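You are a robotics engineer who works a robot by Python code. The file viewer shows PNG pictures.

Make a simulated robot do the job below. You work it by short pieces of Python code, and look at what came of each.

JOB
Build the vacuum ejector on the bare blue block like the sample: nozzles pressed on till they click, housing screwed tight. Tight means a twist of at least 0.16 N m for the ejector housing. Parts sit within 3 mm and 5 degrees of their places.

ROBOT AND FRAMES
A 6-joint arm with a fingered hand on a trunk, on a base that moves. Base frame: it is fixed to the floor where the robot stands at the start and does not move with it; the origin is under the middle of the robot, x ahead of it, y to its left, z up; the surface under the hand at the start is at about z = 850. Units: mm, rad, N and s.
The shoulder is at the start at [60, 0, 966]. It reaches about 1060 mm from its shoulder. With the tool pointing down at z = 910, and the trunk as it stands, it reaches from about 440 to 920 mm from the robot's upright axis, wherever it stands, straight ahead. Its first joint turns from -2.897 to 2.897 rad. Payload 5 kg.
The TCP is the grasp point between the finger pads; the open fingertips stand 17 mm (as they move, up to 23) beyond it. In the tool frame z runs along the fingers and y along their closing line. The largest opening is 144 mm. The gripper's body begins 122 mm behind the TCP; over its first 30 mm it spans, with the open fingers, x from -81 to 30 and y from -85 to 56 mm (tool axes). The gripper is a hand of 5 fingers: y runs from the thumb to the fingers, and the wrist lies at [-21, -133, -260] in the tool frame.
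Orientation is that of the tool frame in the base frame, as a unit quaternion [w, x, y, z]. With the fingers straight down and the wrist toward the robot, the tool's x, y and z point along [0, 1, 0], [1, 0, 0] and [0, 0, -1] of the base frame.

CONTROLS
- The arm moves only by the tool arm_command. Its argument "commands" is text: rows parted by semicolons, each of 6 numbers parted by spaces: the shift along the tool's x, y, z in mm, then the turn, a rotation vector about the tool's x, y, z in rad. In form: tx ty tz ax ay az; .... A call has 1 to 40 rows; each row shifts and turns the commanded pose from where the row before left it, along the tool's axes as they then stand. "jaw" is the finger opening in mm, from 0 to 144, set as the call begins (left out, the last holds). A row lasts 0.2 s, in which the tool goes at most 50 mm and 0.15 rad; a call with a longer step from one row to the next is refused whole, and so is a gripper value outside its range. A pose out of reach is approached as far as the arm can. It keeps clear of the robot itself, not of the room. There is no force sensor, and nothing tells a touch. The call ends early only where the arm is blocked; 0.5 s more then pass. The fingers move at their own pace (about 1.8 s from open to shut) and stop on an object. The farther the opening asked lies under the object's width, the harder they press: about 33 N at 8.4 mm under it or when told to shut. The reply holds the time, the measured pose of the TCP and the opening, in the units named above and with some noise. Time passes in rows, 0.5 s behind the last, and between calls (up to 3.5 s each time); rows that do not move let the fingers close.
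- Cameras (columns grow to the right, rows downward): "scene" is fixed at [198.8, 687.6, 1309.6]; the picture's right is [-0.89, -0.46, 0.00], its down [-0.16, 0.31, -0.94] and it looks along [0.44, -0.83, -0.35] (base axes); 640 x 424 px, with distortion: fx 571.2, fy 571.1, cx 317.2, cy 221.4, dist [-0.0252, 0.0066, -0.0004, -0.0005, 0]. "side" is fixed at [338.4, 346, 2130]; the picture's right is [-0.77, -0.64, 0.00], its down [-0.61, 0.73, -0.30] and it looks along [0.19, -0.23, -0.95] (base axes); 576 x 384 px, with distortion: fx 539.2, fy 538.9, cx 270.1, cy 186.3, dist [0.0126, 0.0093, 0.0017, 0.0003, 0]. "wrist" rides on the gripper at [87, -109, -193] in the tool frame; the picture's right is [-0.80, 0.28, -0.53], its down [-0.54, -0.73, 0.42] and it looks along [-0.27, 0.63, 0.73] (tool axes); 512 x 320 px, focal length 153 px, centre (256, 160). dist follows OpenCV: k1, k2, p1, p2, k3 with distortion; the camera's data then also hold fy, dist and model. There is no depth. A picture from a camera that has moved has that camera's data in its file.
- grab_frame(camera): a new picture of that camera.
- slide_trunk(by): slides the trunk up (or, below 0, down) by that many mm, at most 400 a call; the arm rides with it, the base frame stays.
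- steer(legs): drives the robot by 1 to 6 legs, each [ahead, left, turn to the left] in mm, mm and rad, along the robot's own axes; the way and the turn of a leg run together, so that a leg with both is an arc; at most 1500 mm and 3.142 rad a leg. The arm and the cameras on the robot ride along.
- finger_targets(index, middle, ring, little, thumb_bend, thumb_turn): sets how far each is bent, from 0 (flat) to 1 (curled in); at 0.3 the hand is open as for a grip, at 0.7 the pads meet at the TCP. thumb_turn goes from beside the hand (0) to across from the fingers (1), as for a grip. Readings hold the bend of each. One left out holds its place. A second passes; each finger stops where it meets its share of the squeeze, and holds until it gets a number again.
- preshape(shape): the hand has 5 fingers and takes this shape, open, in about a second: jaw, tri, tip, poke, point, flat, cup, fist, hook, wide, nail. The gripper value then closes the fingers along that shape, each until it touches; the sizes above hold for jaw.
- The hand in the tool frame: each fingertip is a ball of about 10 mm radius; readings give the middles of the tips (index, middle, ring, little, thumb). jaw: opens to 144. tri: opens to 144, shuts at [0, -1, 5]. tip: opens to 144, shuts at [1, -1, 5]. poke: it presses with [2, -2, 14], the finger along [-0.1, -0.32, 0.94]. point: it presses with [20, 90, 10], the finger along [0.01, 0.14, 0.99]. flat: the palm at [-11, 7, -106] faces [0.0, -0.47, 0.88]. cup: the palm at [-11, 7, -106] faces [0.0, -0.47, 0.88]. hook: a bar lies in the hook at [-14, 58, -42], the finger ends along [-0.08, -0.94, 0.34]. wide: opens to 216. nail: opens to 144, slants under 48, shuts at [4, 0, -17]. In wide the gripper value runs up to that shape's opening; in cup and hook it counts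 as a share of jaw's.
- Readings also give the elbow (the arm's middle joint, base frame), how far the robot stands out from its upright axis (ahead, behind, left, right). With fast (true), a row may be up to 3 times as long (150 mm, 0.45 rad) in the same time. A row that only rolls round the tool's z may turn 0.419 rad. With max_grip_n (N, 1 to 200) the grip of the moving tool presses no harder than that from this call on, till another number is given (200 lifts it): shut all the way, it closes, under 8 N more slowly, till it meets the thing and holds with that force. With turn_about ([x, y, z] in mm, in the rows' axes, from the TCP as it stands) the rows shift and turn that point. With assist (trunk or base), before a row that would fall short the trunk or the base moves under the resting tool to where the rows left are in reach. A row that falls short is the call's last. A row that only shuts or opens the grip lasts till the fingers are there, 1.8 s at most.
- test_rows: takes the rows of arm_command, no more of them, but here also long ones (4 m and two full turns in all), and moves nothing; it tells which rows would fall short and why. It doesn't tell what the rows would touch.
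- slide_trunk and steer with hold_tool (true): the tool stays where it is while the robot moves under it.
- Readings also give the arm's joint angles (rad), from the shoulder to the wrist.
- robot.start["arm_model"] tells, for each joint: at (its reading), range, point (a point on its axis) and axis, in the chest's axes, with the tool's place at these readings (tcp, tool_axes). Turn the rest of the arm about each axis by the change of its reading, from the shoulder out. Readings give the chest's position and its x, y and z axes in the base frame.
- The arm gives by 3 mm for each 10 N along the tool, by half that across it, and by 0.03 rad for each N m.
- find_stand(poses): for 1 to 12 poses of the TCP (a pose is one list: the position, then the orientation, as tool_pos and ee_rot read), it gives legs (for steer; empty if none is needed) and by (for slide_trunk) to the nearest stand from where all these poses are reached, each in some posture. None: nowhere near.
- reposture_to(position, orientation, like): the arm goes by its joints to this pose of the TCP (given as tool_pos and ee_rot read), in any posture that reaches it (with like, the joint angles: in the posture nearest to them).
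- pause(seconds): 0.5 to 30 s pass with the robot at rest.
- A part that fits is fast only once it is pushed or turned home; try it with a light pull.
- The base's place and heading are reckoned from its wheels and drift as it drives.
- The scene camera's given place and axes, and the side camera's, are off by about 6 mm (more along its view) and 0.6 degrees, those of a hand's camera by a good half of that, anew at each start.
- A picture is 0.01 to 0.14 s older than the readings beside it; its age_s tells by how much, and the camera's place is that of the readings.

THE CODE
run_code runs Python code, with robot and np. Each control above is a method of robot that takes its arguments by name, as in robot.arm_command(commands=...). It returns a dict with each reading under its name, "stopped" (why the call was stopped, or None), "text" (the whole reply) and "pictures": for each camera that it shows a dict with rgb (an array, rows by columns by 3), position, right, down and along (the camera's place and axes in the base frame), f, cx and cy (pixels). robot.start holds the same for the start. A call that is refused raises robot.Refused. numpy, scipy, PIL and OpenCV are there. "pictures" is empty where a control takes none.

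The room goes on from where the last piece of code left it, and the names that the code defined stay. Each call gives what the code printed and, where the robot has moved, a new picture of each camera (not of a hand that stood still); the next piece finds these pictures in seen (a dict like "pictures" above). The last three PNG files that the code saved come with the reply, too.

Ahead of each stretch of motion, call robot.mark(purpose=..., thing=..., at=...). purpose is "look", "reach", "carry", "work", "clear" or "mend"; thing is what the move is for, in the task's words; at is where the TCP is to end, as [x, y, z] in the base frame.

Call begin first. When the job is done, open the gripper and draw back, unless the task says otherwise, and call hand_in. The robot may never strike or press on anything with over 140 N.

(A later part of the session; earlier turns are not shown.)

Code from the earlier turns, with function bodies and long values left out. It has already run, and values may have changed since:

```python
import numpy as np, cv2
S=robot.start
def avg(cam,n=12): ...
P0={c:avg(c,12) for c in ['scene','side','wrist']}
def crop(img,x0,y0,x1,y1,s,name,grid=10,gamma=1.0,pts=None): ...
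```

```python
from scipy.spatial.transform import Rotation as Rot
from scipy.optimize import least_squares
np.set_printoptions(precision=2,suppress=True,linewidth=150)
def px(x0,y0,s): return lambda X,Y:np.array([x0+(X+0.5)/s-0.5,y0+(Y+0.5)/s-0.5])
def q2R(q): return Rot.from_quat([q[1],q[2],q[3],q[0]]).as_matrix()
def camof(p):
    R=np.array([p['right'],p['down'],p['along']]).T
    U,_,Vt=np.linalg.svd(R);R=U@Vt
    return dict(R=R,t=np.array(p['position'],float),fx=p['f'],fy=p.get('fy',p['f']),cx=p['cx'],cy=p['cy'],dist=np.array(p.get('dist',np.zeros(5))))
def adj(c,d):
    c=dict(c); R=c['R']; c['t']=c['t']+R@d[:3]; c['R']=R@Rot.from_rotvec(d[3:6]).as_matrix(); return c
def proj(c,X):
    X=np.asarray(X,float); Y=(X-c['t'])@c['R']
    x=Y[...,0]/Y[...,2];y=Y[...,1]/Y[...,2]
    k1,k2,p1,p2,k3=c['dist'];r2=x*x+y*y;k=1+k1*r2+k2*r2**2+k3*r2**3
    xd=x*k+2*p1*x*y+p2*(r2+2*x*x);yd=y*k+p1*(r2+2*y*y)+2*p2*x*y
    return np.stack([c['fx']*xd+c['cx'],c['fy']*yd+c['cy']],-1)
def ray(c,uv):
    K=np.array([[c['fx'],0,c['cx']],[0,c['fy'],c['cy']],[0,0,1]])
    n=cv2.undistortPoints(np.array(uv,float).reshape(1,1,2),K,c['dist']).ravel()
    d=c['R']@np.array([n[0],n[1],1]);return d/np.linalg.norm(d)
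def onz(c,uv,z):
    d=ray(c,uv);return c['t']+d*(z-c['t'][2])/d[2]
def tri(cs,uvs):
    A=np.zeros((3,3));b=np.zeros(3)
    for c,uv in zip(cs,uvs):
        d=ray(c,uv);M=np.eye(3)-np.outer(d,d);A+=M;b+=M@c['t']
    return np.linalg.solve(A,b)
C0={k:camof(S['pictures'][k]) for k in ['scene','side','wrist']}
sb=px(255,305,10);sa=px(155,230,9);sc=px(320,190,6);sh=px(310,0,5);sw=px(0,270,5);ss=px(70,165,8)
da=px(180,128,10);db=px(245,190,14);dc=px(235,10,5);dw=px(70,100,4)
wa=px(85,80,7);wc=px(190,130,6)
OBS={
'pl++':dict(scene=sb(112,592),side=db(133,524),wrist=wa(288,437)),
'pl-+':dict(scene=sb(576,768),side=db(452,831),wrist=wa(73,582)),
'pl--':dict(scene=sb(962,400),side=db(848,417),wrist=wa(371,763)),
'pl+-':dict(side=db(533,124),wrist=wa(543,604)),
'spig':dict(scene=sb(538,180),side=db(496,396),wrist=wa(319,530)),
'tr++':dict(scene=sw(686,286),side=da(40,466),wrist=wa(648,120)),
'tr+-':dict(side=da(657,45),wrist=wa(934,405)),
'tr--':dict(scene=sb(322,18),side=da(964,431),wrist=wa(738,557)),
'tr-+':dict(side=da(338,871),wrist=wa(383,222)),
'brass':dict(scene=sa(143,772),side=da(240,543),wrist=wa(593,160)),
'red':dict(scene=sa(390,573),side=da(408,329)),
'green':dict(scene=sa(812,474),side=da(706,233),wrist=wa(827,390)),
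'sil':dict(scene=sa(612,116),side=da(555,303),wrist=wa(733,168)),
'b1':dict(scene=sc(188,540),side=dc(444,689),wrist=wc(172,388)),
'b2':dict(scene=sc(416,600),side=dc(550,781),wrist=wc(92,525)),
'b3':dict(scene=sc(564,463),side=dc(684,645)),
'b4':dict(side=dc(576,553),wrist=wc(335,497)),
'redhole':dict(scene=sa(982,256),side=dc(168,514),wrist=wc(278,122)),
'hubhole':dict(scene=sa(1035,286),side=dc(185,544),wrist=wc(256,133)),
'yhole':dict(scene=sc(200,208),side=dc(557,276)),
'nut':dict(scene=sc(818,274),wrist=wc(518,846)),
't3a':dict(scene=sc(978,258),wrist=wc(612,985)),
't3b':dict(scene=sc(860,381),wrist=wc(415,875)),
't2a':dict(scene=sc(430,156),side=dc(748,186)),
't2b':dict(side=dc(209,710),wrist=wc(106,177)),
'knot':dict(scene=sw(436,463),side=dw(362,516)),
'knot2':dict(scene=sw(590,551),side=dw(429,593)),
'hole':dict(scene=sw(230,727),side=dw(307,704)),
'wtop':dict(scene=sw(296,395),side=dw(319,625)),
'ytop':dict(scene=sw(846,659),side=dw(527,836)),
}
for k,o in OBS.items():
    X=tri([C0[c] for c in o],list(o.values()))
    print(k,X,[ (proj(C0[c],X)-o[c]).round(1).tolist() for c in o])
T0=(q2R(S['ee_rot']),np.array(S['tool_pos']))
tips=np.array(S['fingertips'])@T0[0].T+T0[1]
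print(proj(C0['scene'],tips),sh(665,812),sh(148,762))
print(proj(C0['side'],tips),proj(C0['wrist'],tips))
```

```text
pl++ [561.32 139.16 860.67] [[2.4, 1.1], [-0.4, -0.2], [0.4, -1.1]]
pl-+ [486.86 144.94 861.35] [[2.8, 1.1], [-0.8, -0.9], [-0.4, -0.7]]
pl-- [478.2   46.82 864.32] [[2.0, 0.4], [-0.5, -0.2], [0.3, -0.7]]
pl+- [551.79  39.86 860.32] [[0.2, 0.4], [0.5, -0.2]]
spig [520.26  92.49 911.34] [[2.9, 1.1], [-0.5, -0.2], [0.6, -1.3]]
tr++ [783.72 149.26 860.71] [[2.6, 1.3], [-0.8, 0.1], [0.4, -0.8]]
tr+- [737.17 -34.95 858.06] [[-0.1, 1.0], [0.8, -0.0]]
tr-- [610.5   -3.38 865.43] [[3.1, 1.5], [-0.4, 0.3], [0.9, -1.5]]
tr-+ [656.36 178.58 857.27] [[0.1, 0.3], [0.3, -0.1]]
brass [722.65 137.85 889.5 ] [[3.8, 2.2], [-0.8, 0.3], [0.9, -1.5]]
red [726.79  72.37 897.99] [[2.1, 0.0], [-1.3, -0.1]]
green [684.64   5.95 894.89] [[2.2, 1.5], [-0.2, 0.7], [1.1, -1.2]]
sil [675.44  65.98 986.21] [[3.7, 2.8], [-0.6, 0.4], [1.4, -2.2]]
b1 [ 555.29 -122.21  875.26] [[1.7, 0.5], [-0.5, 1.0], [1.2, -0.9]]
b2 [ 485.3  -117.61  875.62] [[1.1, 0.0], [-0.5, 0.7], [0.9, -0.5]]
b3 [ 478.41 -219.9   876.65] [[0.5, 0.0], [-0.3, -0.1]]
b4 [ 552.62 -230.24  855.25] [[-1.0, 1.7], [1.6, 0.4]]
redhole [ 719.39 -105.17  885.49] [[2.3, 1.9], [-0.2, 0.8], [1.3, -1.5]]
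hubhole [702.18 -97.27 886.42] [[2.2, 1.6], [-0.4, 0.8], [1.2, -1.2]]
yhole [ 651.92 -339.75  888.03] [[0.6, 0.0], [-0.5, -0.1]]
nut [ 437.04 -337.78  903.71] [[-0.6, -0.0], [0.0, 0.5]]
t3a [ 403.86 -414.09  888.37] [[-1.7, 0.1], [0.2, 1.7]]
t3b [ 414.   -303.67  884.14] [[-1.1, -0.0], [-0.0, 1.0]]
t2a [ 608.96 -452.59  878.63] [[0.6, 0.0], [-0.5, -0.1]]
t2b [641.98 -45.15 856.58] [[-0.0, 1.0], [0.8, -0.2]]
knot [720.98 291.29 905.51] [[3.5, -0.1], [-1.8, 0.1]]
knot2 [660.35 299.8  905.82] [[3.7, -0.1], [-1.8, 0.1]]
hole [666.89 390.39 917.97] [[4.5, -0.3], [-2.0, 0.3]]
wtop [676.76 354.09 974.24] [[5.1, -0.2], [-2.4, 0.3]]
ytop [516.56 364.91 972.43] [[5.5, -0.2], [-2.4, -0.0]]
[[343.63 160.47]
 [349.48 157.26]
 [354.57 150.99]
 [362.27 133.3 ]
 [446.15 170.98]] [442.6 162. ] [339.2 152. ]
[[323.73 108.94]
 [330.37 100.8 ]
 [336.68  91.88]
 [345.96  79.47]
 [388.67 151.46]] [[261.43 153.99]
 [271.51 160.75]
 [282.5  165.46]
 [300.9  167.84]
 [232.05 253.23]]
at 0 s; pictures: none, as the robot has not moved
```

```python
# general bundle: wrist views keyed 'wrist' (start), 'w1', ... ; each has tool pose
WT=dict(R=T0[0].T@C0['wrist']['R'],t=T0[0].T@(C0['wrist']['t']-T0[1]))
print(WT)
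VIEW={'wrist':C0['wrist']}
KNOWN=[('scene',tips[4],sh(665,810),1.0),('scene',tips[0],sh(146,760),1.0),('wrist',tips[4],wc(243,740),2.0)]
LEVEL=[['pl++','pl-+','pl--','pl+-'],['tr++','tr+-','tr--','tr-+','t2a','t2b','t3a','t3b'],['b1','b2','b3','b4'],['knot','knot2'],['wtop','ytop']]
EXTRA=[]
def bundle(verbose=True):
    names=list(OBS);views=list(VIEW)
    def cams(x):
        C={'scene':adj(C0['scene'],x[0:6]),'side':adj(C0['side'],x[6:12])}
        for i,v in enumerate(views):
            C[v]=adj(adj(VIEW[v],x[12:18]),x[18+6*i:24+6*i])
        return C
    n0=18+6*len(views)
    x0=np.zeros(n0);C=cams(x0)
    X0=[tri([C[c] for c in OBS[k]],list(OBS[k].values())) for k in names]
    x0=np.concatenate([x0,np.ravel(X0)])
    sg=np.array([4,4,7,.007,.007,.007]*2+[2.5,2.5,4,.004,.004,.004]+[.4,.4,.4,.001,.001,.001]*len(views))
    def f(x):
        C=cams(x);X=dict(zip(names,x[n0:].reshape(-1,3)))
        r=[x[:n0]/sg]
        for k in names:
            for c,uv in OBS[k].items(): r.append((proj(C[c],X[k])-uv)/0.35)
        for c,P,uv,s in KNOWN: r.append((proj(C[c],P)-uv)/s)
        for g in LEVEL:
            z=np.array([X[k][2] for k in g]);r.append((z-z.mean())/0.3)
        for e in EXTRA: r.append(np.atleast_1d(e(C,X)))
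        return np.concatenate(r)
    s=least_squares(f,x0,loss='soft_l1',f_scale=2,x_scale='jac')
    x=s.x;C=cams(x);X=dict(zip(names,x[n0:].reshape(-1,3)))
    cov=np.linalg.inv(s.jac.T@s.jac);sd=np.sqrt(np.diag(cov))[n0:].reshape(-1,3)
    if verbose:
        print('cost',s.cost);print((x[:n0].reshape(-1,6)*[1,1,1,57.3,57.3,57.3]))
        for i,k in enumerate(names): print(k,X[k],sd[i].round(1),[(proj(C[c],X[k])-uv).round(1).tolist() for c,uv in OBS[k].items()])
        for c,P,uv,s_ in KNOWN: print(c,proj(C[c],P)-uv)
    return C,X,x
C,X,xb=bundle()
```

```text
{'R': array([[-0.8 , -0.54, -0.27],
       [ 0.28, -0.73,  0.63],
       [-0.53,  0.42,  0.73]]), 't': array([  86.9, -108.2, -192.8])}
cost 27.272181875909002
[[ 8.34  2.52  8.45 -0.61 -0.18  0.72]
 [-1.8   0.79  0.85 -0.14  0.02  0.34]
 [ 2.79 -1.39 -6.27 -0.28  0.02 -0.  ]
 [ 0.06 -0.03 -0.05 -0.02  0.   -0.  ]]
pl++ [559.56 141.51 854.92] [1.9 2.4 2.3] [[-0.3, -0.1], [0.4, 0.0], [-0.1, 0.1]]
pl-+ [485.32 147.8  855.02] [1.7 2.3 2.3] [[0.1, 0.2], [-0.2, -0.7], [-0.1, 0.1]]
pl-- [476.6   48.83 854.91] [1.6 2.3 2.3] [[0.0, -0.1], [-0.0, -0.0], [-0.0, -0.1]]
pl+- [551.91  41.86 854.92] [1.9 2.4 2.3] [[0.2, -0.1], [-0.1, -0.2]]
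spig [518.63  94.94 904.17] [1.7 2.3 2.1] [[-0.1, -0.0], [0.1, 0.1], [0.1, 0.0]]
tr++ [782.52 149.67 855.77] [2.9 2.6 2.4] [[-0.3, -0.2], [0.1, -0.0], [-0.3, 0.6]]
tr+- [737.14 -34.5  855.8 ] [2.6 2.7 2.4] [[-0.1, -0.0], [-0.0, 0.1]]
tr-- [610.86  -3.18 855.81] [2.  2.5 2.4] [[0.4, 0.2], [-0.2, -0.2], [0.1, -0.5]]
tr-+ [656.66 181.19 855.77] [2.4 2.5 2.4] [[0.0, -0.1], [-0.1, -0.0]]
brass [721.81 138.85 885.17] [2.5 2.5 2.3] [[0.2, 0.1], [-0.1, 0.1], [0.2, -0.2]]
red [725.52  71.5  888.2 ] [2.5 2.6 2.4] [[0.0, 0.0], [-0.0, -0.0]]
green [684.44   5.47 886.49] [2.3 2.5 2.3] [[-0.5, -0.1], [0.4, 0.3], [0.1, 0.4]]
sil [674.22  66.49 981.04] [2.1 2.3 1.9] [[-0.1, -0.0], [0.2, 0.3], [0.2, -0.0]]
b1 [ 556.06 -126.07  859.77] [1.7 2.7 2.3] [[-0.0, 0.1], [-0.1, 0.0], [0.1, 0.1]]
b2 [ 484.72 -120.94  859.71] [1.5 2.6 2.3] [[-0.0, -0.0], [0.1, -0.1], [-0.1, -0.1]]
b3 [ 476.32 -222.31  859.72] [1.6 3.1 2.3] [[-0.0, -0.0], [0.0, 0.0]]
b4 [ 548.73 -227.87  859.72] [1.9 3.1 2.3] [[0.0, 0.3], [0.4, -0.1]]
redhole [ 720.55 -107.57  875.13] [2.4 2.8 2.5] [[-0.0, 0.0], [0.1, -0.0], [-0.0, -0.1]]
hubhole [703.26 -99.73 875.52] [2.3 2.8 2.5] [[-0.1, -0.1], [-0.0, 0.0], [-0.1, 0.2]]
yhole [ 651.35 -345.91  868.79] [2.3 3.9 2.7] [[0.1, 0.0], [-0.1, -0.0]]
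nut [ 438.82 -367.29  873.86] [1.7 4.3 2.7] [[0.1, 0.0], [0.0, -0.1]]
t3a [ 403.91 -450.74  855.73] [1.8 4.5 2.4] [[-0.1, -0.3], [-0.2, 0.2]]
t3b [ 413.88 -327.75  855.83] [1.6 3.7 2.4] [[-0.1, 0.2], [0.1, 0.2]]
t2a [ 608.67 -461.85  855.82] [2.3 4.3 2.4] [[0.3, 0.2], [-0.3, -0.2]]
t2b [641.09 -43.96 855.75] [2.2 2.6 2.4] [[0.3, -0.0], [-0.1, -0.4]]
knot [719.42 291.16 900.07] [2.8 2.7 2.3] [[0.0, -0.1], [-0.0, 0.1]]
knot2 [658.94 299.91 900.13] [2.5 2.6 2.3] [[0.1, 0.1], [-0.1, -0.1]]
hole [665.48 390.18 913.84] [2.8 2.9 2.3] [[-0.0, -0.0], [0.0, -0.0]]
wtop [675.61 353.37 969.06] [2.7 2.7 2. ] [[0.1, 0.1], [-0.3, -0.1]]
ytop [514.14 366.26 968.93] [2.1 2.7 2. ] [[0.1, -0.1], [-0.4, 0.1]]
scene [ 0.46 -0.62]
scene [0.77 0.23]
wrist [ 0.49 -2.71]
at 0 s; pictures: none, as the robot has not moved
```

```python
def circ(c,r,ax=(0,0,1),n=48):
    ax=np.array(ax,float);ax/=np.linalg.norm(ax)
    u=np.cross(ax,[0,1,0.01]);u/=np.linalg.norm(u);v=np.cross(ax,u)
    a=np.linspace(0,2*np.pi,n,endpoint=False)
    return np.array(c)+r*(np.outer(np.cos(a),u)+np.outer(np.sin(a),v))
def model(xy,secs,n=40):
    return np.concatenate([circ([xy[0],xy[1],z],d/2,n=n) for z,d in secs])
zt=855.8
M=np.concatenate([
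 model(X['brass'],[(zt,15),(zt+23,15),(zt+30,9)],24),
 model(X['red'],[(zt,20),(zt+25,20),(zt+32,14)],24),
 model(X['green'],[(zt,26),(zt+31,26)],24),
 model(X['sil'],[(zt,48),(zt+10,48),(zt+90,48),(zt+102,48),(zt+102,23),(zt+125,20)])])
crop(P0['scene']['rgb'],155,230,275,350,9,'a.png',pts=proj(C['scene'],M))
zs=X['spig'][2]
M2=model(X['spig'],[(zs,8),(zs-8,8),(zs-8,38),(zs-18,38)])
crop(P0['scene']['rgb'],255,305,365,395,10,'b.png',pts=proj(C['scene'],M2))
ds=px(120,70,5)
Xs=tri([C['scene'],C['side']],[ss(250,100),ds(178,133)]);print(Xs)
for nm,uv in dict(plate=ss(283,965)).items(): print(tri([C['scene'],C['side']],[uv,ds(220,392)]))
def zat(c,xy,uv):
    d=ray(c,uv);o=c['t'];t=((np.array(xy[:2])-o[:2])@d[:2])/(d[:2]@d[:2]);return o+t*d
M3=model(Xs,[(Xs[2],20),(Xs[2]-23,48),(Xs[2]-35,48),(Xs[2]-115,48),(Xs[2]-125,48)])
crop(P0['scene']['rgb'],70,165,160,295,8,'c.png',pts=proj(C['scene'],M3))
```

```text
[ 881.99   86.75 1059.23]
[848.96 138.68 904.85]
at 0 s; pictures: a.png, b.png, c.png
```

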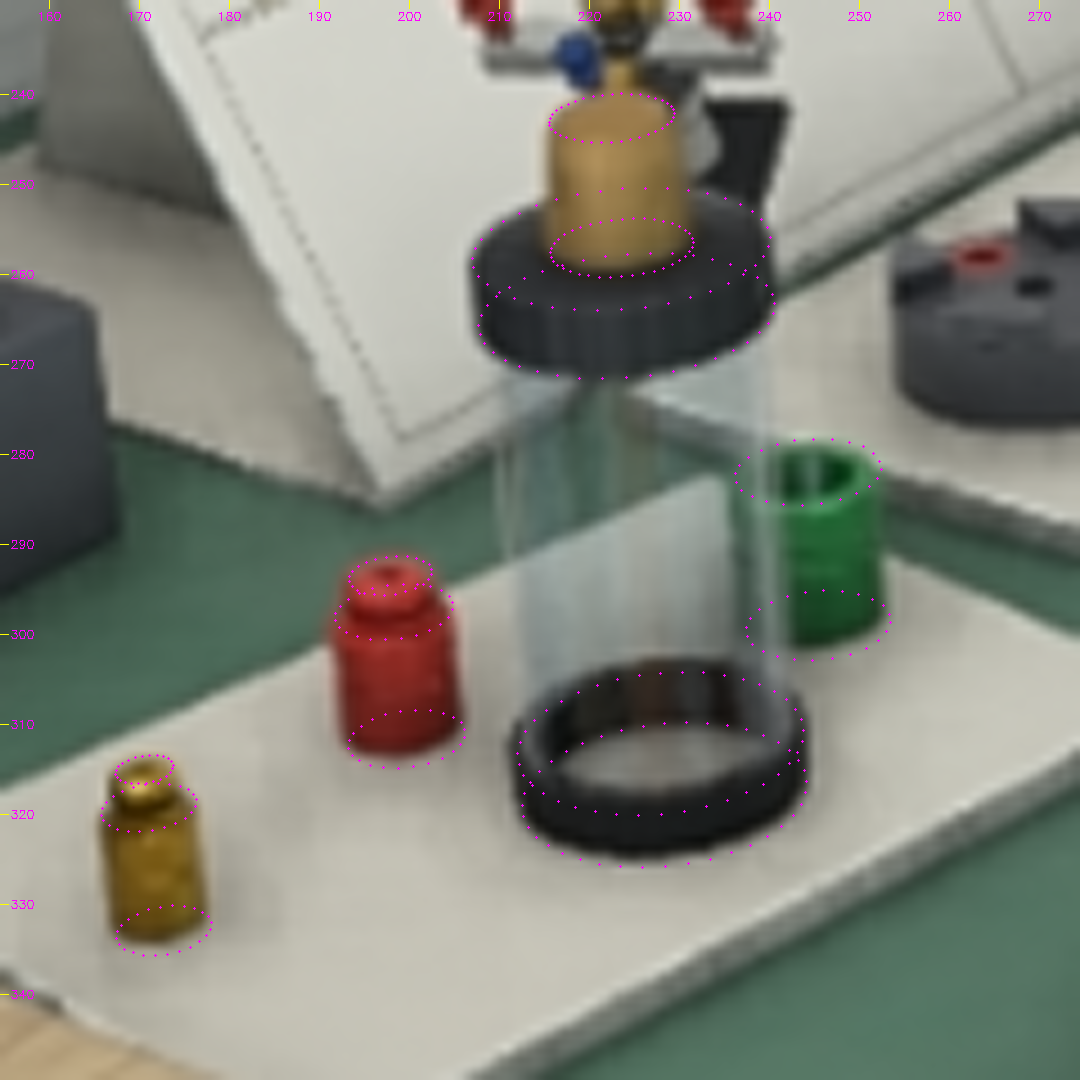

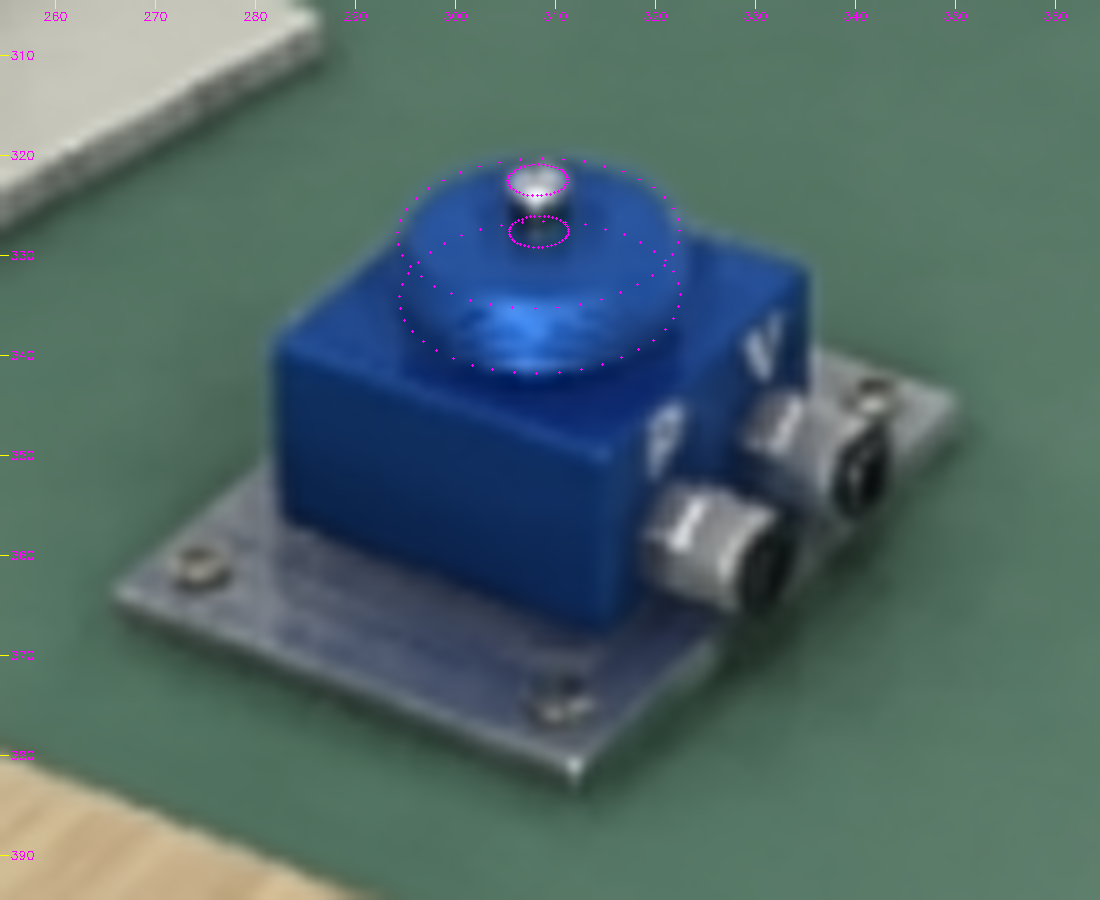

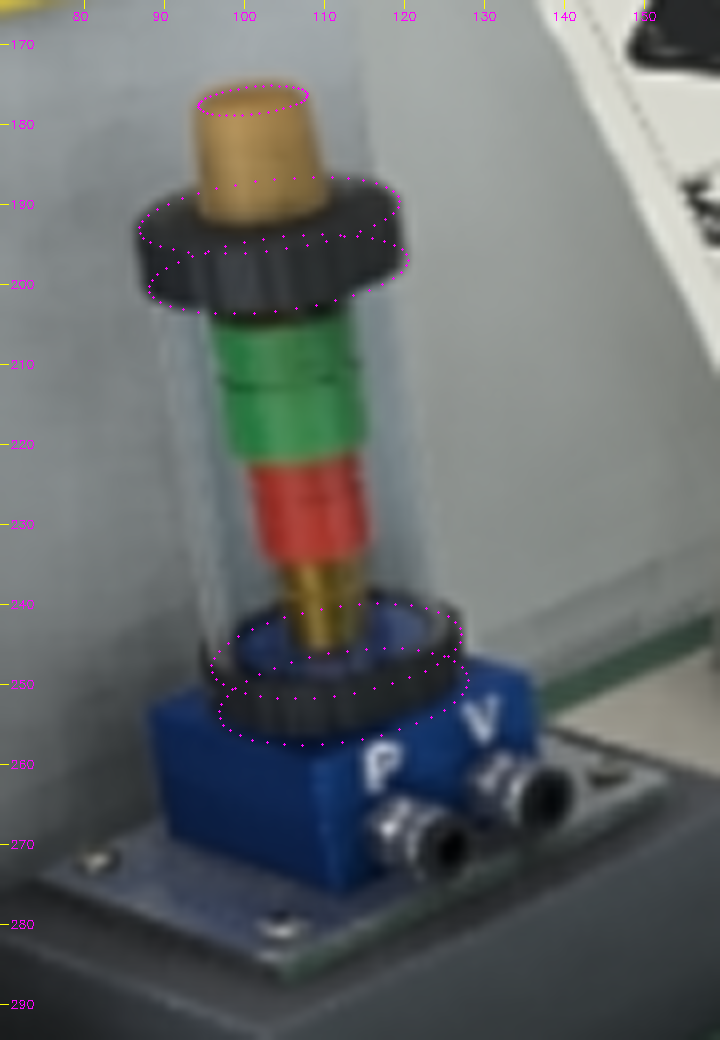

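```python
AM=S['arm_model'];q0=np.array(AM['at']);AX=np.array(AM['axis'],float);PT=np.array(AM['point'],float);RG=np.array(AM['range'])
CH=np.array(S['chest position'])
def fk(q,chest=CH):
    R=np.eye(3);t=np.zeros(3);pts=[]
    for i in range(7):
        pts.append(R@PT[i]+t+chest)
        if i==2: continue
        Ri=Rot.from_rotvec(AX[i]/np.linalg.norm(AX[i])*(q[i]-q0[i])).as_matrix()
        t=t+R@(PT[i]-Ri@PT[i]);R=R@Ri
    return R@np.array(AM['tool_axes']).T,R@np.array(AM['tcp'])+t+chest,np.array(pts)
def Ryaw(deg):
    a=np.radians(deg);y=np.array([np.cos(a),np.sin(a),0]);z=np.array([0,0,-1.]);return np.array([np.cross(y,z),y,z]).T
def ik(p,R,qs,chest=CH):
    def f(q):
        Rq,pq,_=fk(q,chest);return np.r_[pq-p,300*Rot.from_matrix(Rq@R.T).as_rotvec(),q[2]]
    s=least_squares(f,qs);return s.x,s.cost
print(fk(q0)[:2])
for nm,p in dict(block=[518.6,95,915],cap=[518.6,95,985],brass=[722,139,872],red=[725,71,872]).items():
    print(nm)
    for sgn in (1,-1):
        q=q0.copy()
        for yaw in range(0,sgn*200,sgn*20):
            q,c=ik(np.array(p),Ryaw(yaw),q)
            ok=np.all((q>=RG[:,0]-1e-3)&(q<=RG[:,1]+1e-3))
            if nm in('block','cap') or (sgn>0 and yaw<130): print(yaw,q,round(c,2),ok,fk(q)[2][3].round(0),fk(q)[2][5].round(0))
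# surroundings
for nm,uv,z in [('woodedge1',dw(838,792),900),('woodedge2',dw(130,95),900),('placard',dw(607,120),853),('ped1',dw(383,232),901),('ped2',dw(532,97),901)]:
    print(nm,onz(C['side'],uv,z))
print('placard top',tri([C['scene'],C['side']],[(119.5,125.5),(163.5,39)]))
```

```text
(array([[ 0.,  1.,  0.],
       [ 1., -0.,  0.],
       [ 0.,  0., -1.]]), array([ 493.1, -127.3, 1090.8]))
block
0 [-0.23 -0.26 -0.    2.28 -0.43  0.59  0.28] 0.0 True [   9.  -13. 1318.] [ 385.   74. 1175.]
20 [-0.09 -0.23 -0.    2.26  0.17  0.59 -0.64] 0.0 True [  16.   -5. 1319.] [ 401.   29. 1175.]
40 [ 0.02 -0.15  0.    2.18  0.44  0.82 -1.35] 0.0 True [  45.   -1. 1322.] [ 430.   -7. 1175.]
60 [ 0.07 -0.04  0.    2.07  0.43  1.1  -1.81] 0.0 True [  86.   -3. 1321.] [ 470.  -31. 1175.]
80 [ 0.08  0.09 -0.    1.92  0.32  1.38 -2.17] 0.0 True [ 130.   -7. 1315.] [ 516.  -40. 1175.]
100 [ 0.06  0.21  0.    1.77  0.14  1.65 -2.5 ] 0.0 True [ 172.   -8. 1304.] [ 563.  -33. 1175.]
120 [ 0.02  0.32 -0.    1.63 -0.07  1.9  -2.83] 0.0 True [ 208.   -4. 1290.] [ 604.  -10. 1175.]
140 [-0.05  0.4   0.    1.51 -0.31  2.13 -3.17] 0.0 False [ 235.    7. 1276.] [ 634.   26. 1175.]
160 [-0.12  0.46 -0.    1.42 -0.57  2.32 -3.54] 0.0 False [ 252.   22. 1265.] [ 651.   69. 1175.]
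180 [-0.2   0.49 -0.    1.39 -0.82  2.44 -3.89] 0.0 False [ 256.   38. 1261.] [ 652.  116. 1175.]
0 [-0.23 -0.26 -0.    2.28 -0.43  0.59  0.28] 0.0 True [   9.  -13. 1318.] [ 385.   74. 1175.]
-20 [-0.36 -0.22  0.    2.24 -0.86  0.82  0.91] 0.0 True [  25.  -15. 1320.] [ 386.  121. 1175.]
-40 [-0.45 -0.12 -0.    2.15 -1.04  1.12  1.23] 0.0 True [  56.   -3. 1322.] [ 403.  164. 1175.]
-60 [-0.49 -0.    0.    2.03 -1.11  1.41  1.43] 0.0 True [  94.   17. 1320.] [ 434.  200. 1175.]
-80 [-0.5   0.12 -0.    1.88 -1.13  1.69  1.57] 0.0 True [ 133.   38. 1312.] [ 474.  223. 1175.]
-100 [-0.47  0.24 -0.    1.73 -1.13  1.93  1.68] 0.0 True [ 170.   54. 1300.] [ 521.  230. 1175.]
-120 [-0.41  0.34 -0.    1.59 -1.12  2.16  1.8 ] 0.0 True [ 203.   62. 1286.] [ 567.  221. 1175.]
-140 [-0.35  0.42 -0.    1.48 -1.09  2.34  1.93] 0.0 True [ 231.   60. 1273.] [ 607.  197. 1175.]
-160 [-0.27  0.47 -0.    1.41 -0.99  2.45  2.12] 0.0 True [ 249.   52. 1263.] [ 637.  161. 1175.]
-180 [-0.2   0.49 -0.    1.39 -0.82  2.44  2.4 ] 0.0 True [ 256.   38. 1261.] [ 652.  116. 1175.]
cap
0 [-0.23 -0.32 -0.    2.15 -0.42  0.8   0.14] 0.0 True [ -11.  -18. 1315.] [ 385.   74. 1245.]
20 [-0.09 -0.29 -0.    2.13  0.04  0.8  -0.61] 0.0 True [  -4.   -7. 1316.] [ 401.   29. 1245.]
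40 [ 0.02 -0.21  0.    2.06  0.28  1.   -1.25] 0.0 True [  25.   -1. 1320.] [ 430.   -7. 1245.]
60 [ 0.07 -0.09  0.    1.95  0.31  1.27 -1.73] 0.0 True [  67.   -2. 1322.] [ 470.  -31. 1245.]
80 [ 0.08  0.04 -0.    1.81  0.22  1.55 -2.12] 0.0 True [ 112.   -6. 1318.] [ 516.  -40. 1245.]
100 [ 0.06  0.16  0.    1.66  0.05  1.83 -2.48] 0.0 True [ 156.   -7. 1309.] [ 563.  -33. 1245.]
120 [ 0.02  0.28 -0.    1.51 -0.17  2.1  -2.85] 0.0 True [ 195.   -3. 1296.] [ 604.  -10. 1245.]
140 [-0.05  0.37  0.    1.39 -0.45  2.37 -3.26] 0.0 False [ 224.    6. 1282.] [ 634.   26. 1245.]
160 [-0.12  0.43 -0.    1.3  -0.79  2.63 -3.72] 0.0 False [ 243.   21. 1271.] [ 651.   69. 1245.]
180 [-0.2   0.46 -0.    1.26 -1.15  2.85 -4.21] 0.0 False [ 248.   36. 1266.] [ 652.  116. 1245.]
0 [-0.23 -0.32 -0.    2.15 -0.42  0.8   0.14] 0.0 True [ -11.  -18. 1315.] [ 385.   74. 1245.]
-20 [-0.36 -0.27 -0.    2.12 -0.81  1.    0.71] 0.0 True [   6.  -22. 1317.] [ 386.  121. 1245.]
-40 [-0.45 -0.18  0.    2.03 -1.03  1.29  1.04] 0.0 True [  38.  -12. 1321.] [ 403.  164. 1245.]
-60 [-0.49 -0.06 -0.    1.91 -1.14  1.59  1.25] 0.0 True [  77.    8. 1322.] [ 434.  200. 1245.]
-80 [-0.5   0.07  0.    1.77 -1.2   1.87  1.39] 0.0 True [ 117.   30. 1316.] [ 475.  223. 1245.]
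-100 [-0.47  0.2   0.    1.62 -1.25  2.15  1.49] 0.0 True [ 156.   47. 1305.] [ 521.  230. 1245.]
-120 [-0.41  0.31  0.    1.47 -1.3   2.41  1.57] 0.0 True [ 192.   56. 1292.] [ 567.  221. 1245.]
-140 [-0.35  0.39  0.    1.36 -1.35  2.67  1.64] 0.0 True [ 221.   57. 1278.] [ 607.  197. 1245.]
-160 [-0.27  0.44 -0.    1.28 -1.35  2.87  1.76] 0.0 False [ 240.   49. 1269.] [ 637.  161. 1245.]
-180 [-0.2   0.46 -0.    1.26 -1.15  2.85  2.08] 0.0 True [ 248.   36. 1266.] [ 652.  116. 1245.]
brass
0 [-0.22  0.35  0.    1.69 -0.43  0.56  0.3 ] 0.0 True [ 215.   34. 1285.] [ 589.  118. 1132.]
20 [-0.14  0.37 -0.    1.67  0.13  0.56 -0.56] 0.0 True [ 224.   21. 1282.] [ 604.   73. 1132.]
40 [-0.07  0.44 -0.    1.57  0.39  0.79 -1.22] 0.0 True [ 246.   11. 1270.] [ 634.   37. 1132.]
60 [-0.02  0.55 -0.    1.4   0.39  1.11 -1.67] 0.0 True [ 278.    4. 1247.] [ 674.   13. 1132.]
80 [-0.01  0.69 -0.    1.17  0.26  1.46 -2.03] 0.0 True [ 316.    1. 1214.] [ 720.    4. 1132.]
100 [-0.02  0.87 -0.    0.88  0.05  1.85 -2.38] 0.0 True [ 355.    4. 1165.] [ 766.   11. 1132.]
120 [-0.05  1.16 -0.    0.35 -0.33  2.43 -2.86] 0.0 True [ 400.   15. 1071.] [ 807.   34. 1132.]
red
0 [-0.1   0.33 -0.    1.72 -0.27  0.52  0.06] 0.0 True [ 212.   13. 1288.] [ 592.   50. 1132.]
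20 [-0.01  0.37 -0.    1.67  0.26  0.6  -0.79] 0.0 True [ 223.    1. 1282.] [ 607.    5. 1132.]
40 [ 0.05  0.45 -0.    1.56  0.42  0.87 -1.38] 0.0 True [ 248.  -11. 1268.] [ 637.  -31. 1132.]
60 [ 0.09  0.56  0.    1.38  0.37  1.19 -1.78] 0.0 True [ 282.  -21. 1244.] [ 677.  -55. 1132.]
80 [ 0.09  0.71 -0.    1.14  0.22  1.55 -2.13] 0.0 True [ 320.  -26. 1209.] [ 723.  -64. 1132.]
100 [ 0.08  0.89  0.    0.84 -0.01  1.94 -2.5 ] 0.0 True [ 359.  -25. 1158.] [ 769.  -57. 1132.]
120 [ 0.04  1.24  0.    0.21 -0.53  2.67 -3.09] 0.13 False [ 407.  -16. 1043.] [ 809.  -34. 1132.]
woodedge1 [405.18 238.22 900.  ]
woodedge2 [1013.06  185.6   900.  ]
placard [789.69  -1.76 853.  ]
ped1 [829.69 153.34 901.  ]
ped2 [818.87  29.11 901.  ]
placard top [ 931.97  -10.74 1116.92]
at 0 s; pictures: none, as the robot has not moved
```

```python
from scipy.interpolate import CubicSpline, PchipInterpolator
print([robot.grab_frame(camera='wrist')['pictures']['wrist']['position'] for i in range(3)], robot.grab_frame(camera='wrist').keys())
CMD=dict(R=Ryaw(0),p=np.array(S['tool_pos'],float),yaw=0.0)
LOG=[]
def rows_from(poses):
    R,p=CMD['R'],CMD['p'];out=[]
    for Rn,pn in poses:
        out.append(np.r_[R.T@(pn-p),Rot.from_matrix(R.T@Rn).as_rotvec()]);R,p=Rn,pn
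    return out
def fmt(rows): return '; '.join(' '.join('%.3f'%v for v in r[:3])+' '+' '.join('%.5f'%v for v in r[3:]) for r in rows)
def yawof(R): return np.degrees(np.arctan2(R[1,1],R[0,1]))
def show(r):
    R=q2R(r['ee_rot']);p=np.array(r['tool_pos'])
    print('t',r['time_s'],'stopped',r['stopped'],'pos',p,'err',p-CMD['p'],'roterr(deg)',np.degrees(Rot.from_matrix(R@CMD['R'].T).as_rotvec()),'yaw %.1f'%yawof(R),'w',r['width'])
    print(' tips',r['fingertips'],'bend',r['bend']);print(' q',r['joint angles'],'trunk',r['trunk travel left (down, up)'],r['robot x, y, heading'])
    LOG.append(r)
def plan(way,v=35.,w=6.5,n=None):
    # way: list of (x,y,z,yaw); smooth path from the commanded pose, eased at both ends
    W=np.array([np.r_[CMD['p'],CMD['yaw']]]+[np.array(a,float) for a in way])
    d=np.maximum(np.linalg.norm(np.diff(W[:,:3],axis=0),axis=1)/v,np.abs(np.diff(W[:,3]))/w)+1e-6
    s=np.r_[0,np.cumsum(d)]
    f=PchipInterpolator(s,W) if len(W)>2 else (lambda u:W[0]+np.outer(u/s[-1],W[1]-W[0]))
    if n is None: n=int(np.ceil(s[-1]))+2
    k=np.arange(n)+0.5; vel=np.minimum(1,np.minimum(k,n-k)/2.0) if n>3 else np.ones(n)
    u=np.cumsum(vel)/vel.sum()*s[-1]
    return f(u)
def run(path,jaw=None,grip=None,hold=0,tilt=None):
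    poses=[(Ryaw(a[3]) if tilt is None else tilt@Ryaw(a[3]),np.array(a[:3])) for a in path]
    rows=rows_from(poses)+[np.zeros(6)]*hold
    kw={}
    if jaw is not None: kw['jaw']=jaw
    if grip is not None: kw['max_grip_n']=grip
    r=robot.arm_command(commands=fmt(rows),**kw)
    if len(poses): CMD.update(R=poses[-1][0],p=poses[-1][1],yaw=float(path[-1][3]))
    show(r);return r
robot.mark(purpose='reach',thing='brass nozzle',at=[722,139,881])
r=robot.preshape(shape='tri');show(r);print(r['text'])
```

```text
[array([ 384.4,  -38.4, 1282.6]), array([ 384.4,  -38.4, 1282.6]), array([ 384.4,  -38.4, 1282.6])] dict_keys(['stopped', 'text', 'taken', 'pictures'])
t 0.9 stopped None pos [ 492.4 -125.3 1090. ] err [-0.2  0.   0.2] roterr(deg) [ 0.    0.   -0.16] yaw -0.2 w 142.4
 tips [[12.0, 81.1, 4.7], [-12.1, 82.1, 6.4], [-37.3, -10.1, -76.1], [-51.2, -13.1, -79.3], [0.2, -82.9, 3.6]] bend [0.31, 0.3, 0.94, 0.92, 0.31, 0.97]
 q [0.457, -0.328, 0.0, 1.902, 0.002, 1.168, -0.871] trunk [-375.0, 215.0] [-0.2, -0.7, -0.002]
time_s: 0.9
tool_pos: [492.4, -125.3, 1090.0]
ee_rot: [0.0, 0.708, 0.706, 0.0]
width: 142.4
shape: tri
bend: [0.31, 0.3, 0.94, 0.92, 0.31, 0.97]
fingertips: [[12.0, 81.1, 4.7], [-12.1, 82.1, 6.4], [-37.3, -10.1, -76.1], [-51.2, -13.1, -79.3], [0.2, -82.9, 3.6]]
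joint angles: [0.457, -0.328, 0.0, 1.902, 0.002, 1.168, -0.871]
elbow: [-10.4, 34.5, 1311.7]
trunk travel left (down, up): [-375.0, 215.0]
robot x, y, heading: [-0.2, -0.7, -0.002]
stands out: [601.0, 319.0, 319.0, 319.0]
chest position: [0.4, -1.1, 965.9]
chest axes: [[1.0, 0.0, -0.0002], [0.0, 1.0, -0.0002], [0.0002, 0.0002, 1.0]]
at 1 s; pictures: scene, wrist, side
```

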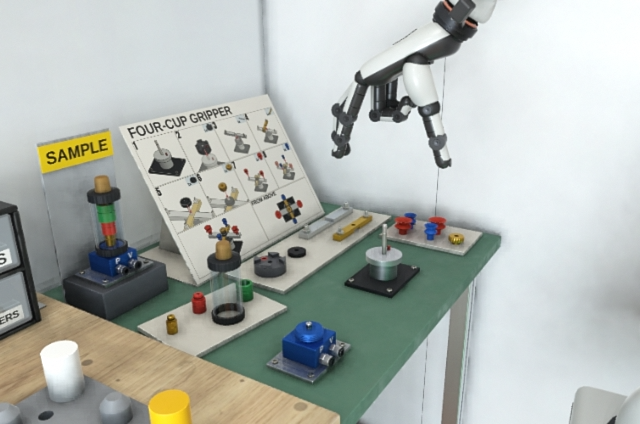

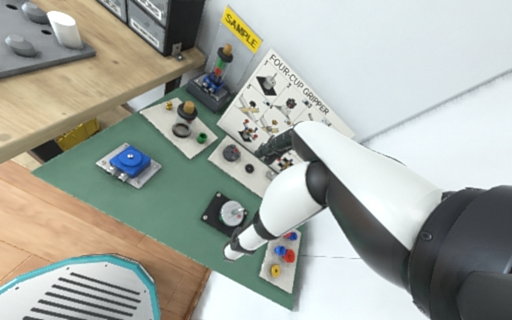

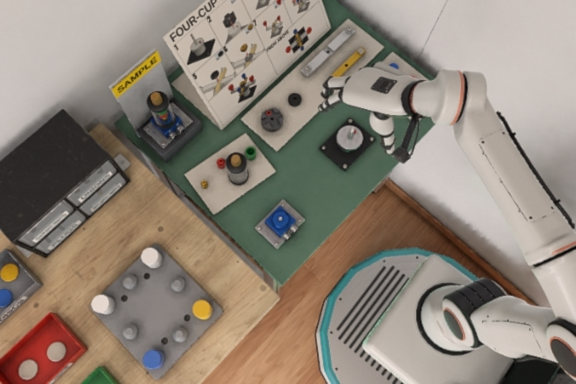

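```python
path=plan([(620,30,1075,6),(705,125,1020,11),(722,139,940,12)],v=40)
print(path)
r=run(path,jaw=42)
P1={c:avg(c,8) for c in ['scene','side','wrist']};r1=r
crop(P1['scene']['rgb'],110,130,310,350,5,'a.png')
crop(P1['wrist']['rgb'],130,70,330,260,5,'b.png')
crop(P1['side']['rgb'],140,90,320,240,6,'c.png')
```

```text
[[ 498.79 -117.41 1089.76    0.25]
 [ 517.3   -94.05 1089.16    1.04]
 [ 541.82  -63.58 1087.32    2.13]
 [ 566.17  -33.85 1084.44    3.28]
 [ 590.35   -4.85 1080.67    4.47]
 [ 614.38   23.45 1076.15    5.7 ]
 [ 639.75   52.94 1069.13    7.09]
 [ 667.13   84.39 1055.98    8.71]
 [ 691.24  111.15 1037.95   10.17]
 [ 706.76  126.55 1016.26   11.1 ]
 [ 716.66  135.23  983.1    11.69]
 [ 721.26  138.73  951.25   11.96]
 [ 722.    139.    940.     12.  ]]
t 4.6 stopped None pos [722.2 138.3 941.5] err [ 0.2 -0.7  1.5] roterr(deg) [0.13 0.34 0.02] yaw 12.0 w 40.8
 tips [[12.0, 31.5, 4.3], [-13.3, 30.8, 6.3], [-35.5, -9.8, -79.6], [-52.8, -11.5, -88.2], [-0.4, -32.0, 4.1]] bend [0.58, 0.58, 0.95, 0.96, 0.59, 1.0]
 q [-0.164, 0.297, 0.0, 1.588, -0.133, 0.714, -0.264] trunk [-375.0, 215.0] [-0.2, -0.7, -0.002]
at 5 s; pictures: scene, wrist, side, a.png, b.png, c.png
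```

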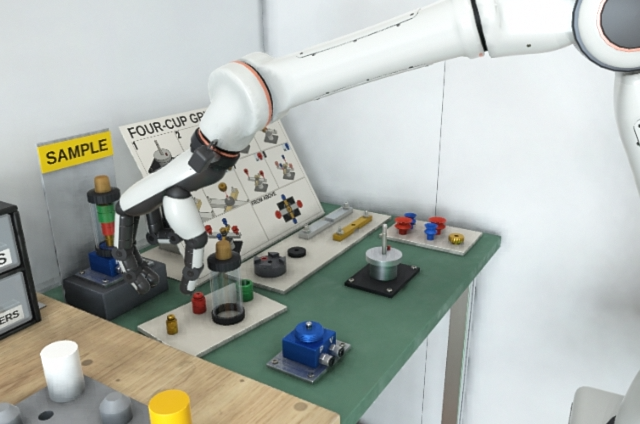

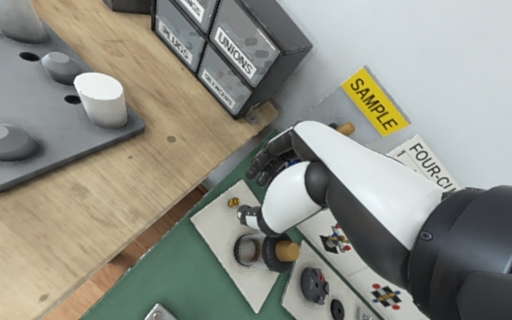

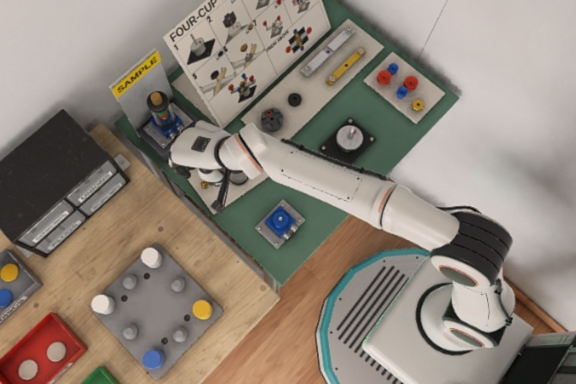

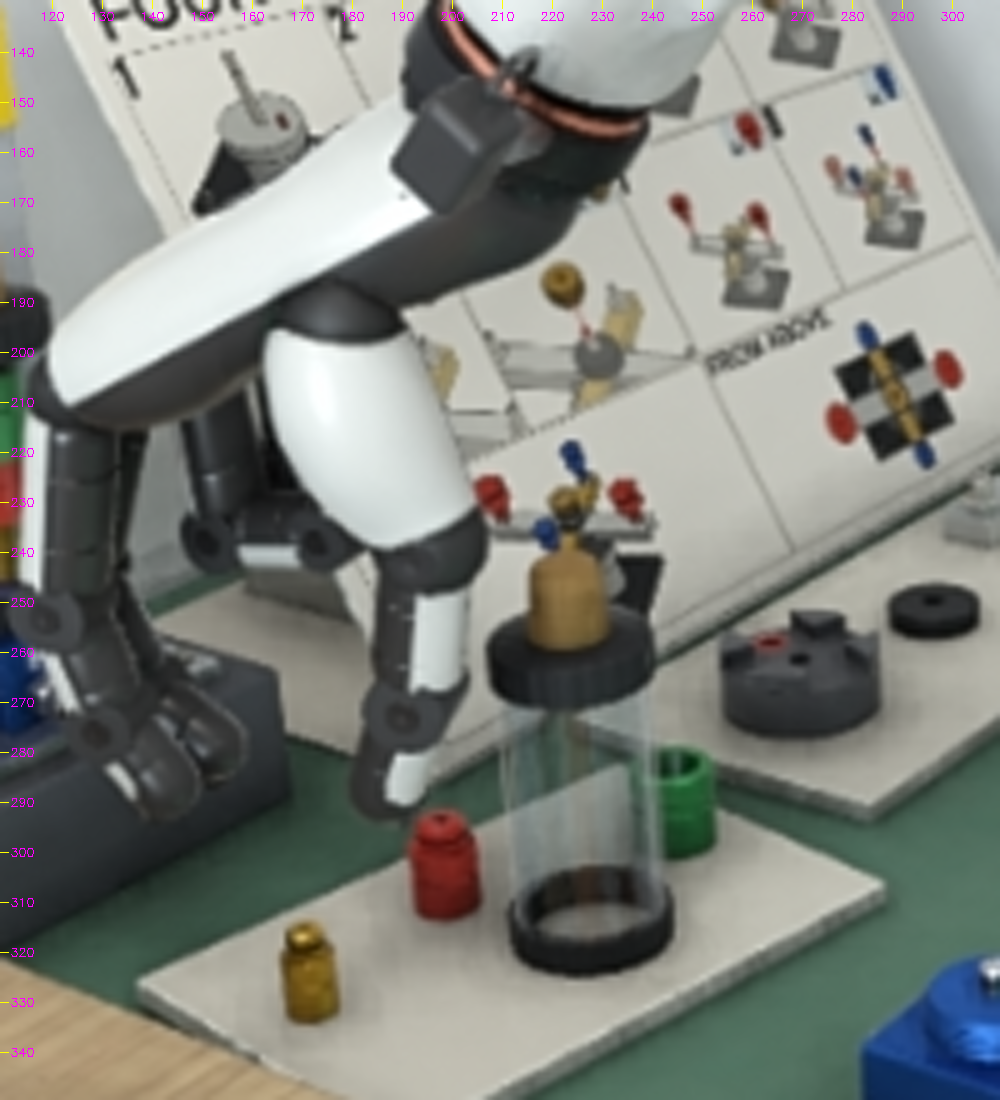

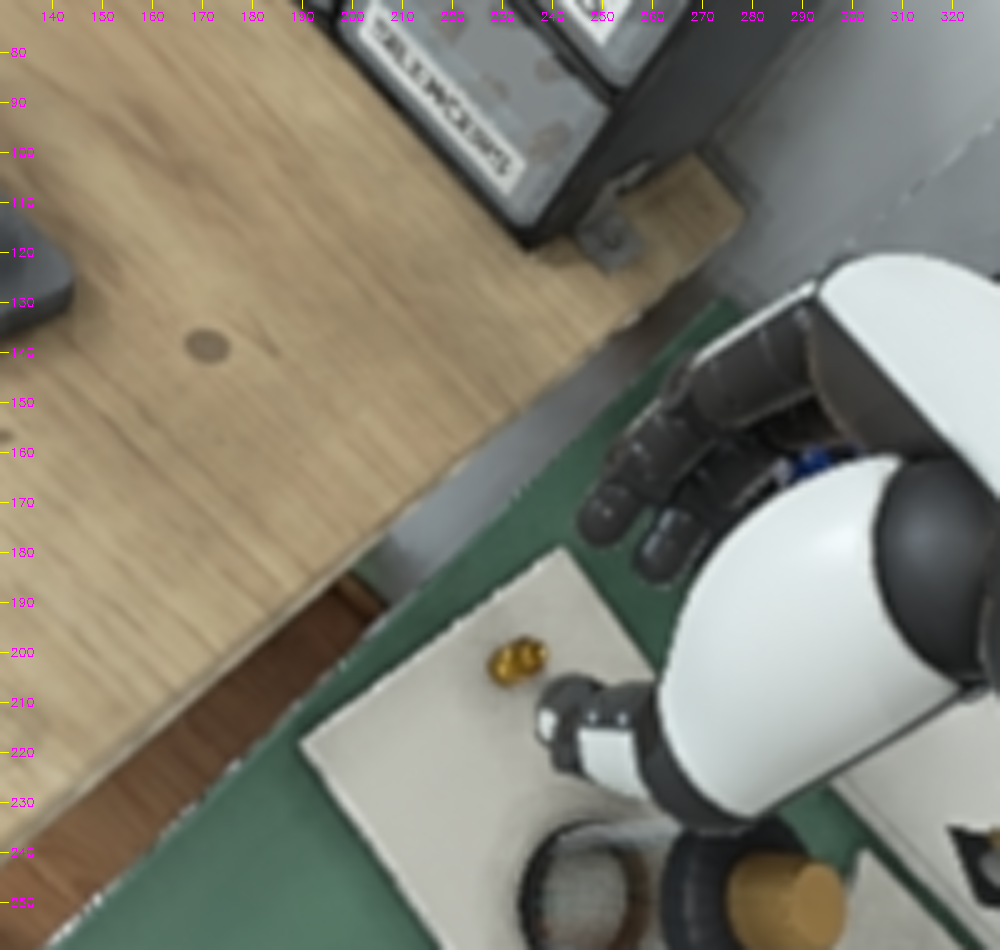

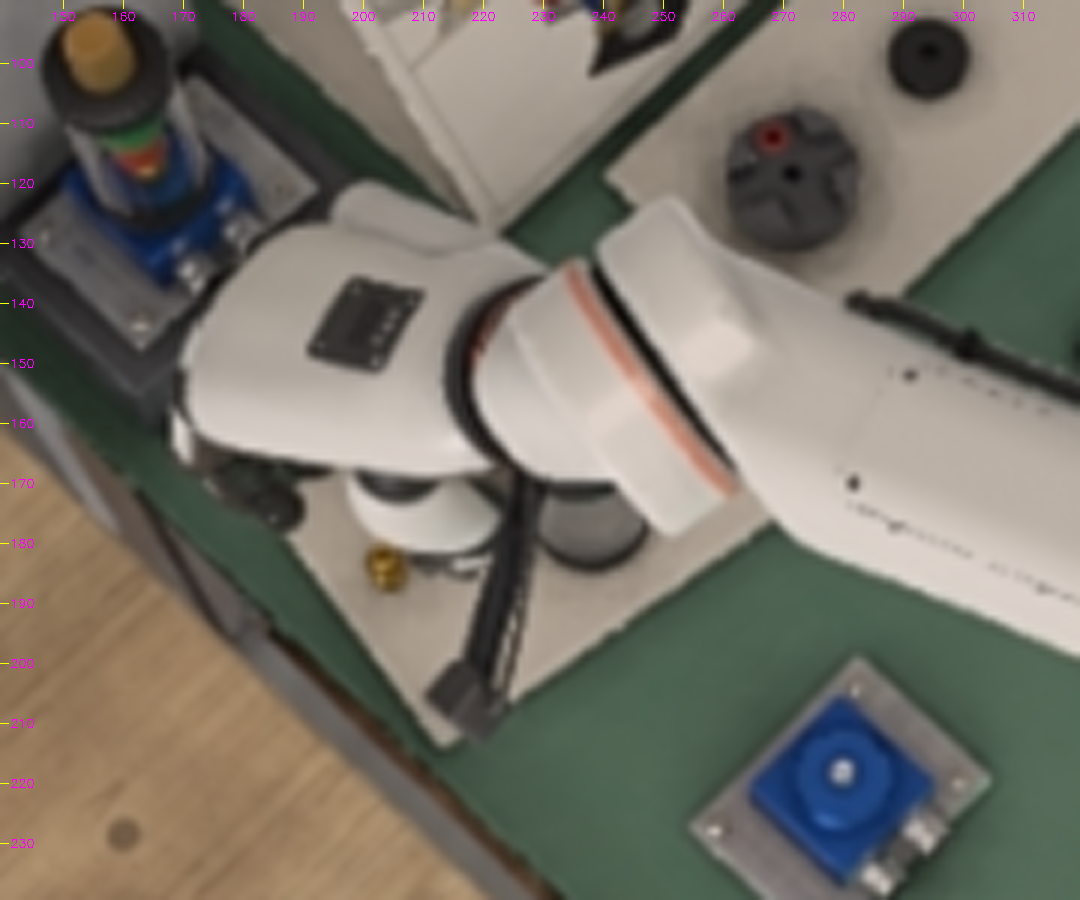

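```python
def pose(r): return q2R(r['ee_rot']),np.array(r['tool_pos'],float)
def tipsw(r):
    R,p=pose(r);return np.array(r['fingertips'])@R.T+p
def ball(c,P,rad,n=30): return proj(c,circ(P,rad,P-c['t'],n))
def wcam(p,x=None):
    x=xb if x is None else x
    return adj(camof(p),x[12:18])
tw=tipsw(r1);print(tw)
crop(P1['scene']['rgb'],120,255,210,340,11,'a.png',gamma=0.6,pts=np.concatenate([ball(C['scene'],tw[i],10) for i in (0,1,4)]))
cw=wcam(P1['wrist'])
crop(P1['wrist']['rgb'],185,155,285,245,11,'b.png',gamma=0.7,pts=np.concatenate([ball(cw,tw[i],10) for i in (0,1,4)]+[proj(cw,np.array([X['brass'],X['tr++'],X['tr-+']]))]))
crop(P1['wrist']['rgb'],130,225,340,320,5,'c.png',pts=proj(cw,np.array(list(X.values()))))
```

```text
[[ 750.49  156.61  937.07]
 [ 755.06  131.72  934.99]
 [ 720.48  101.36 1021.03]
 [ 722.47   84.07 1029.58]
 [ 690.96  131.25  937.57]]
at 5 s; pictures: a.png, b.png, c.png
```

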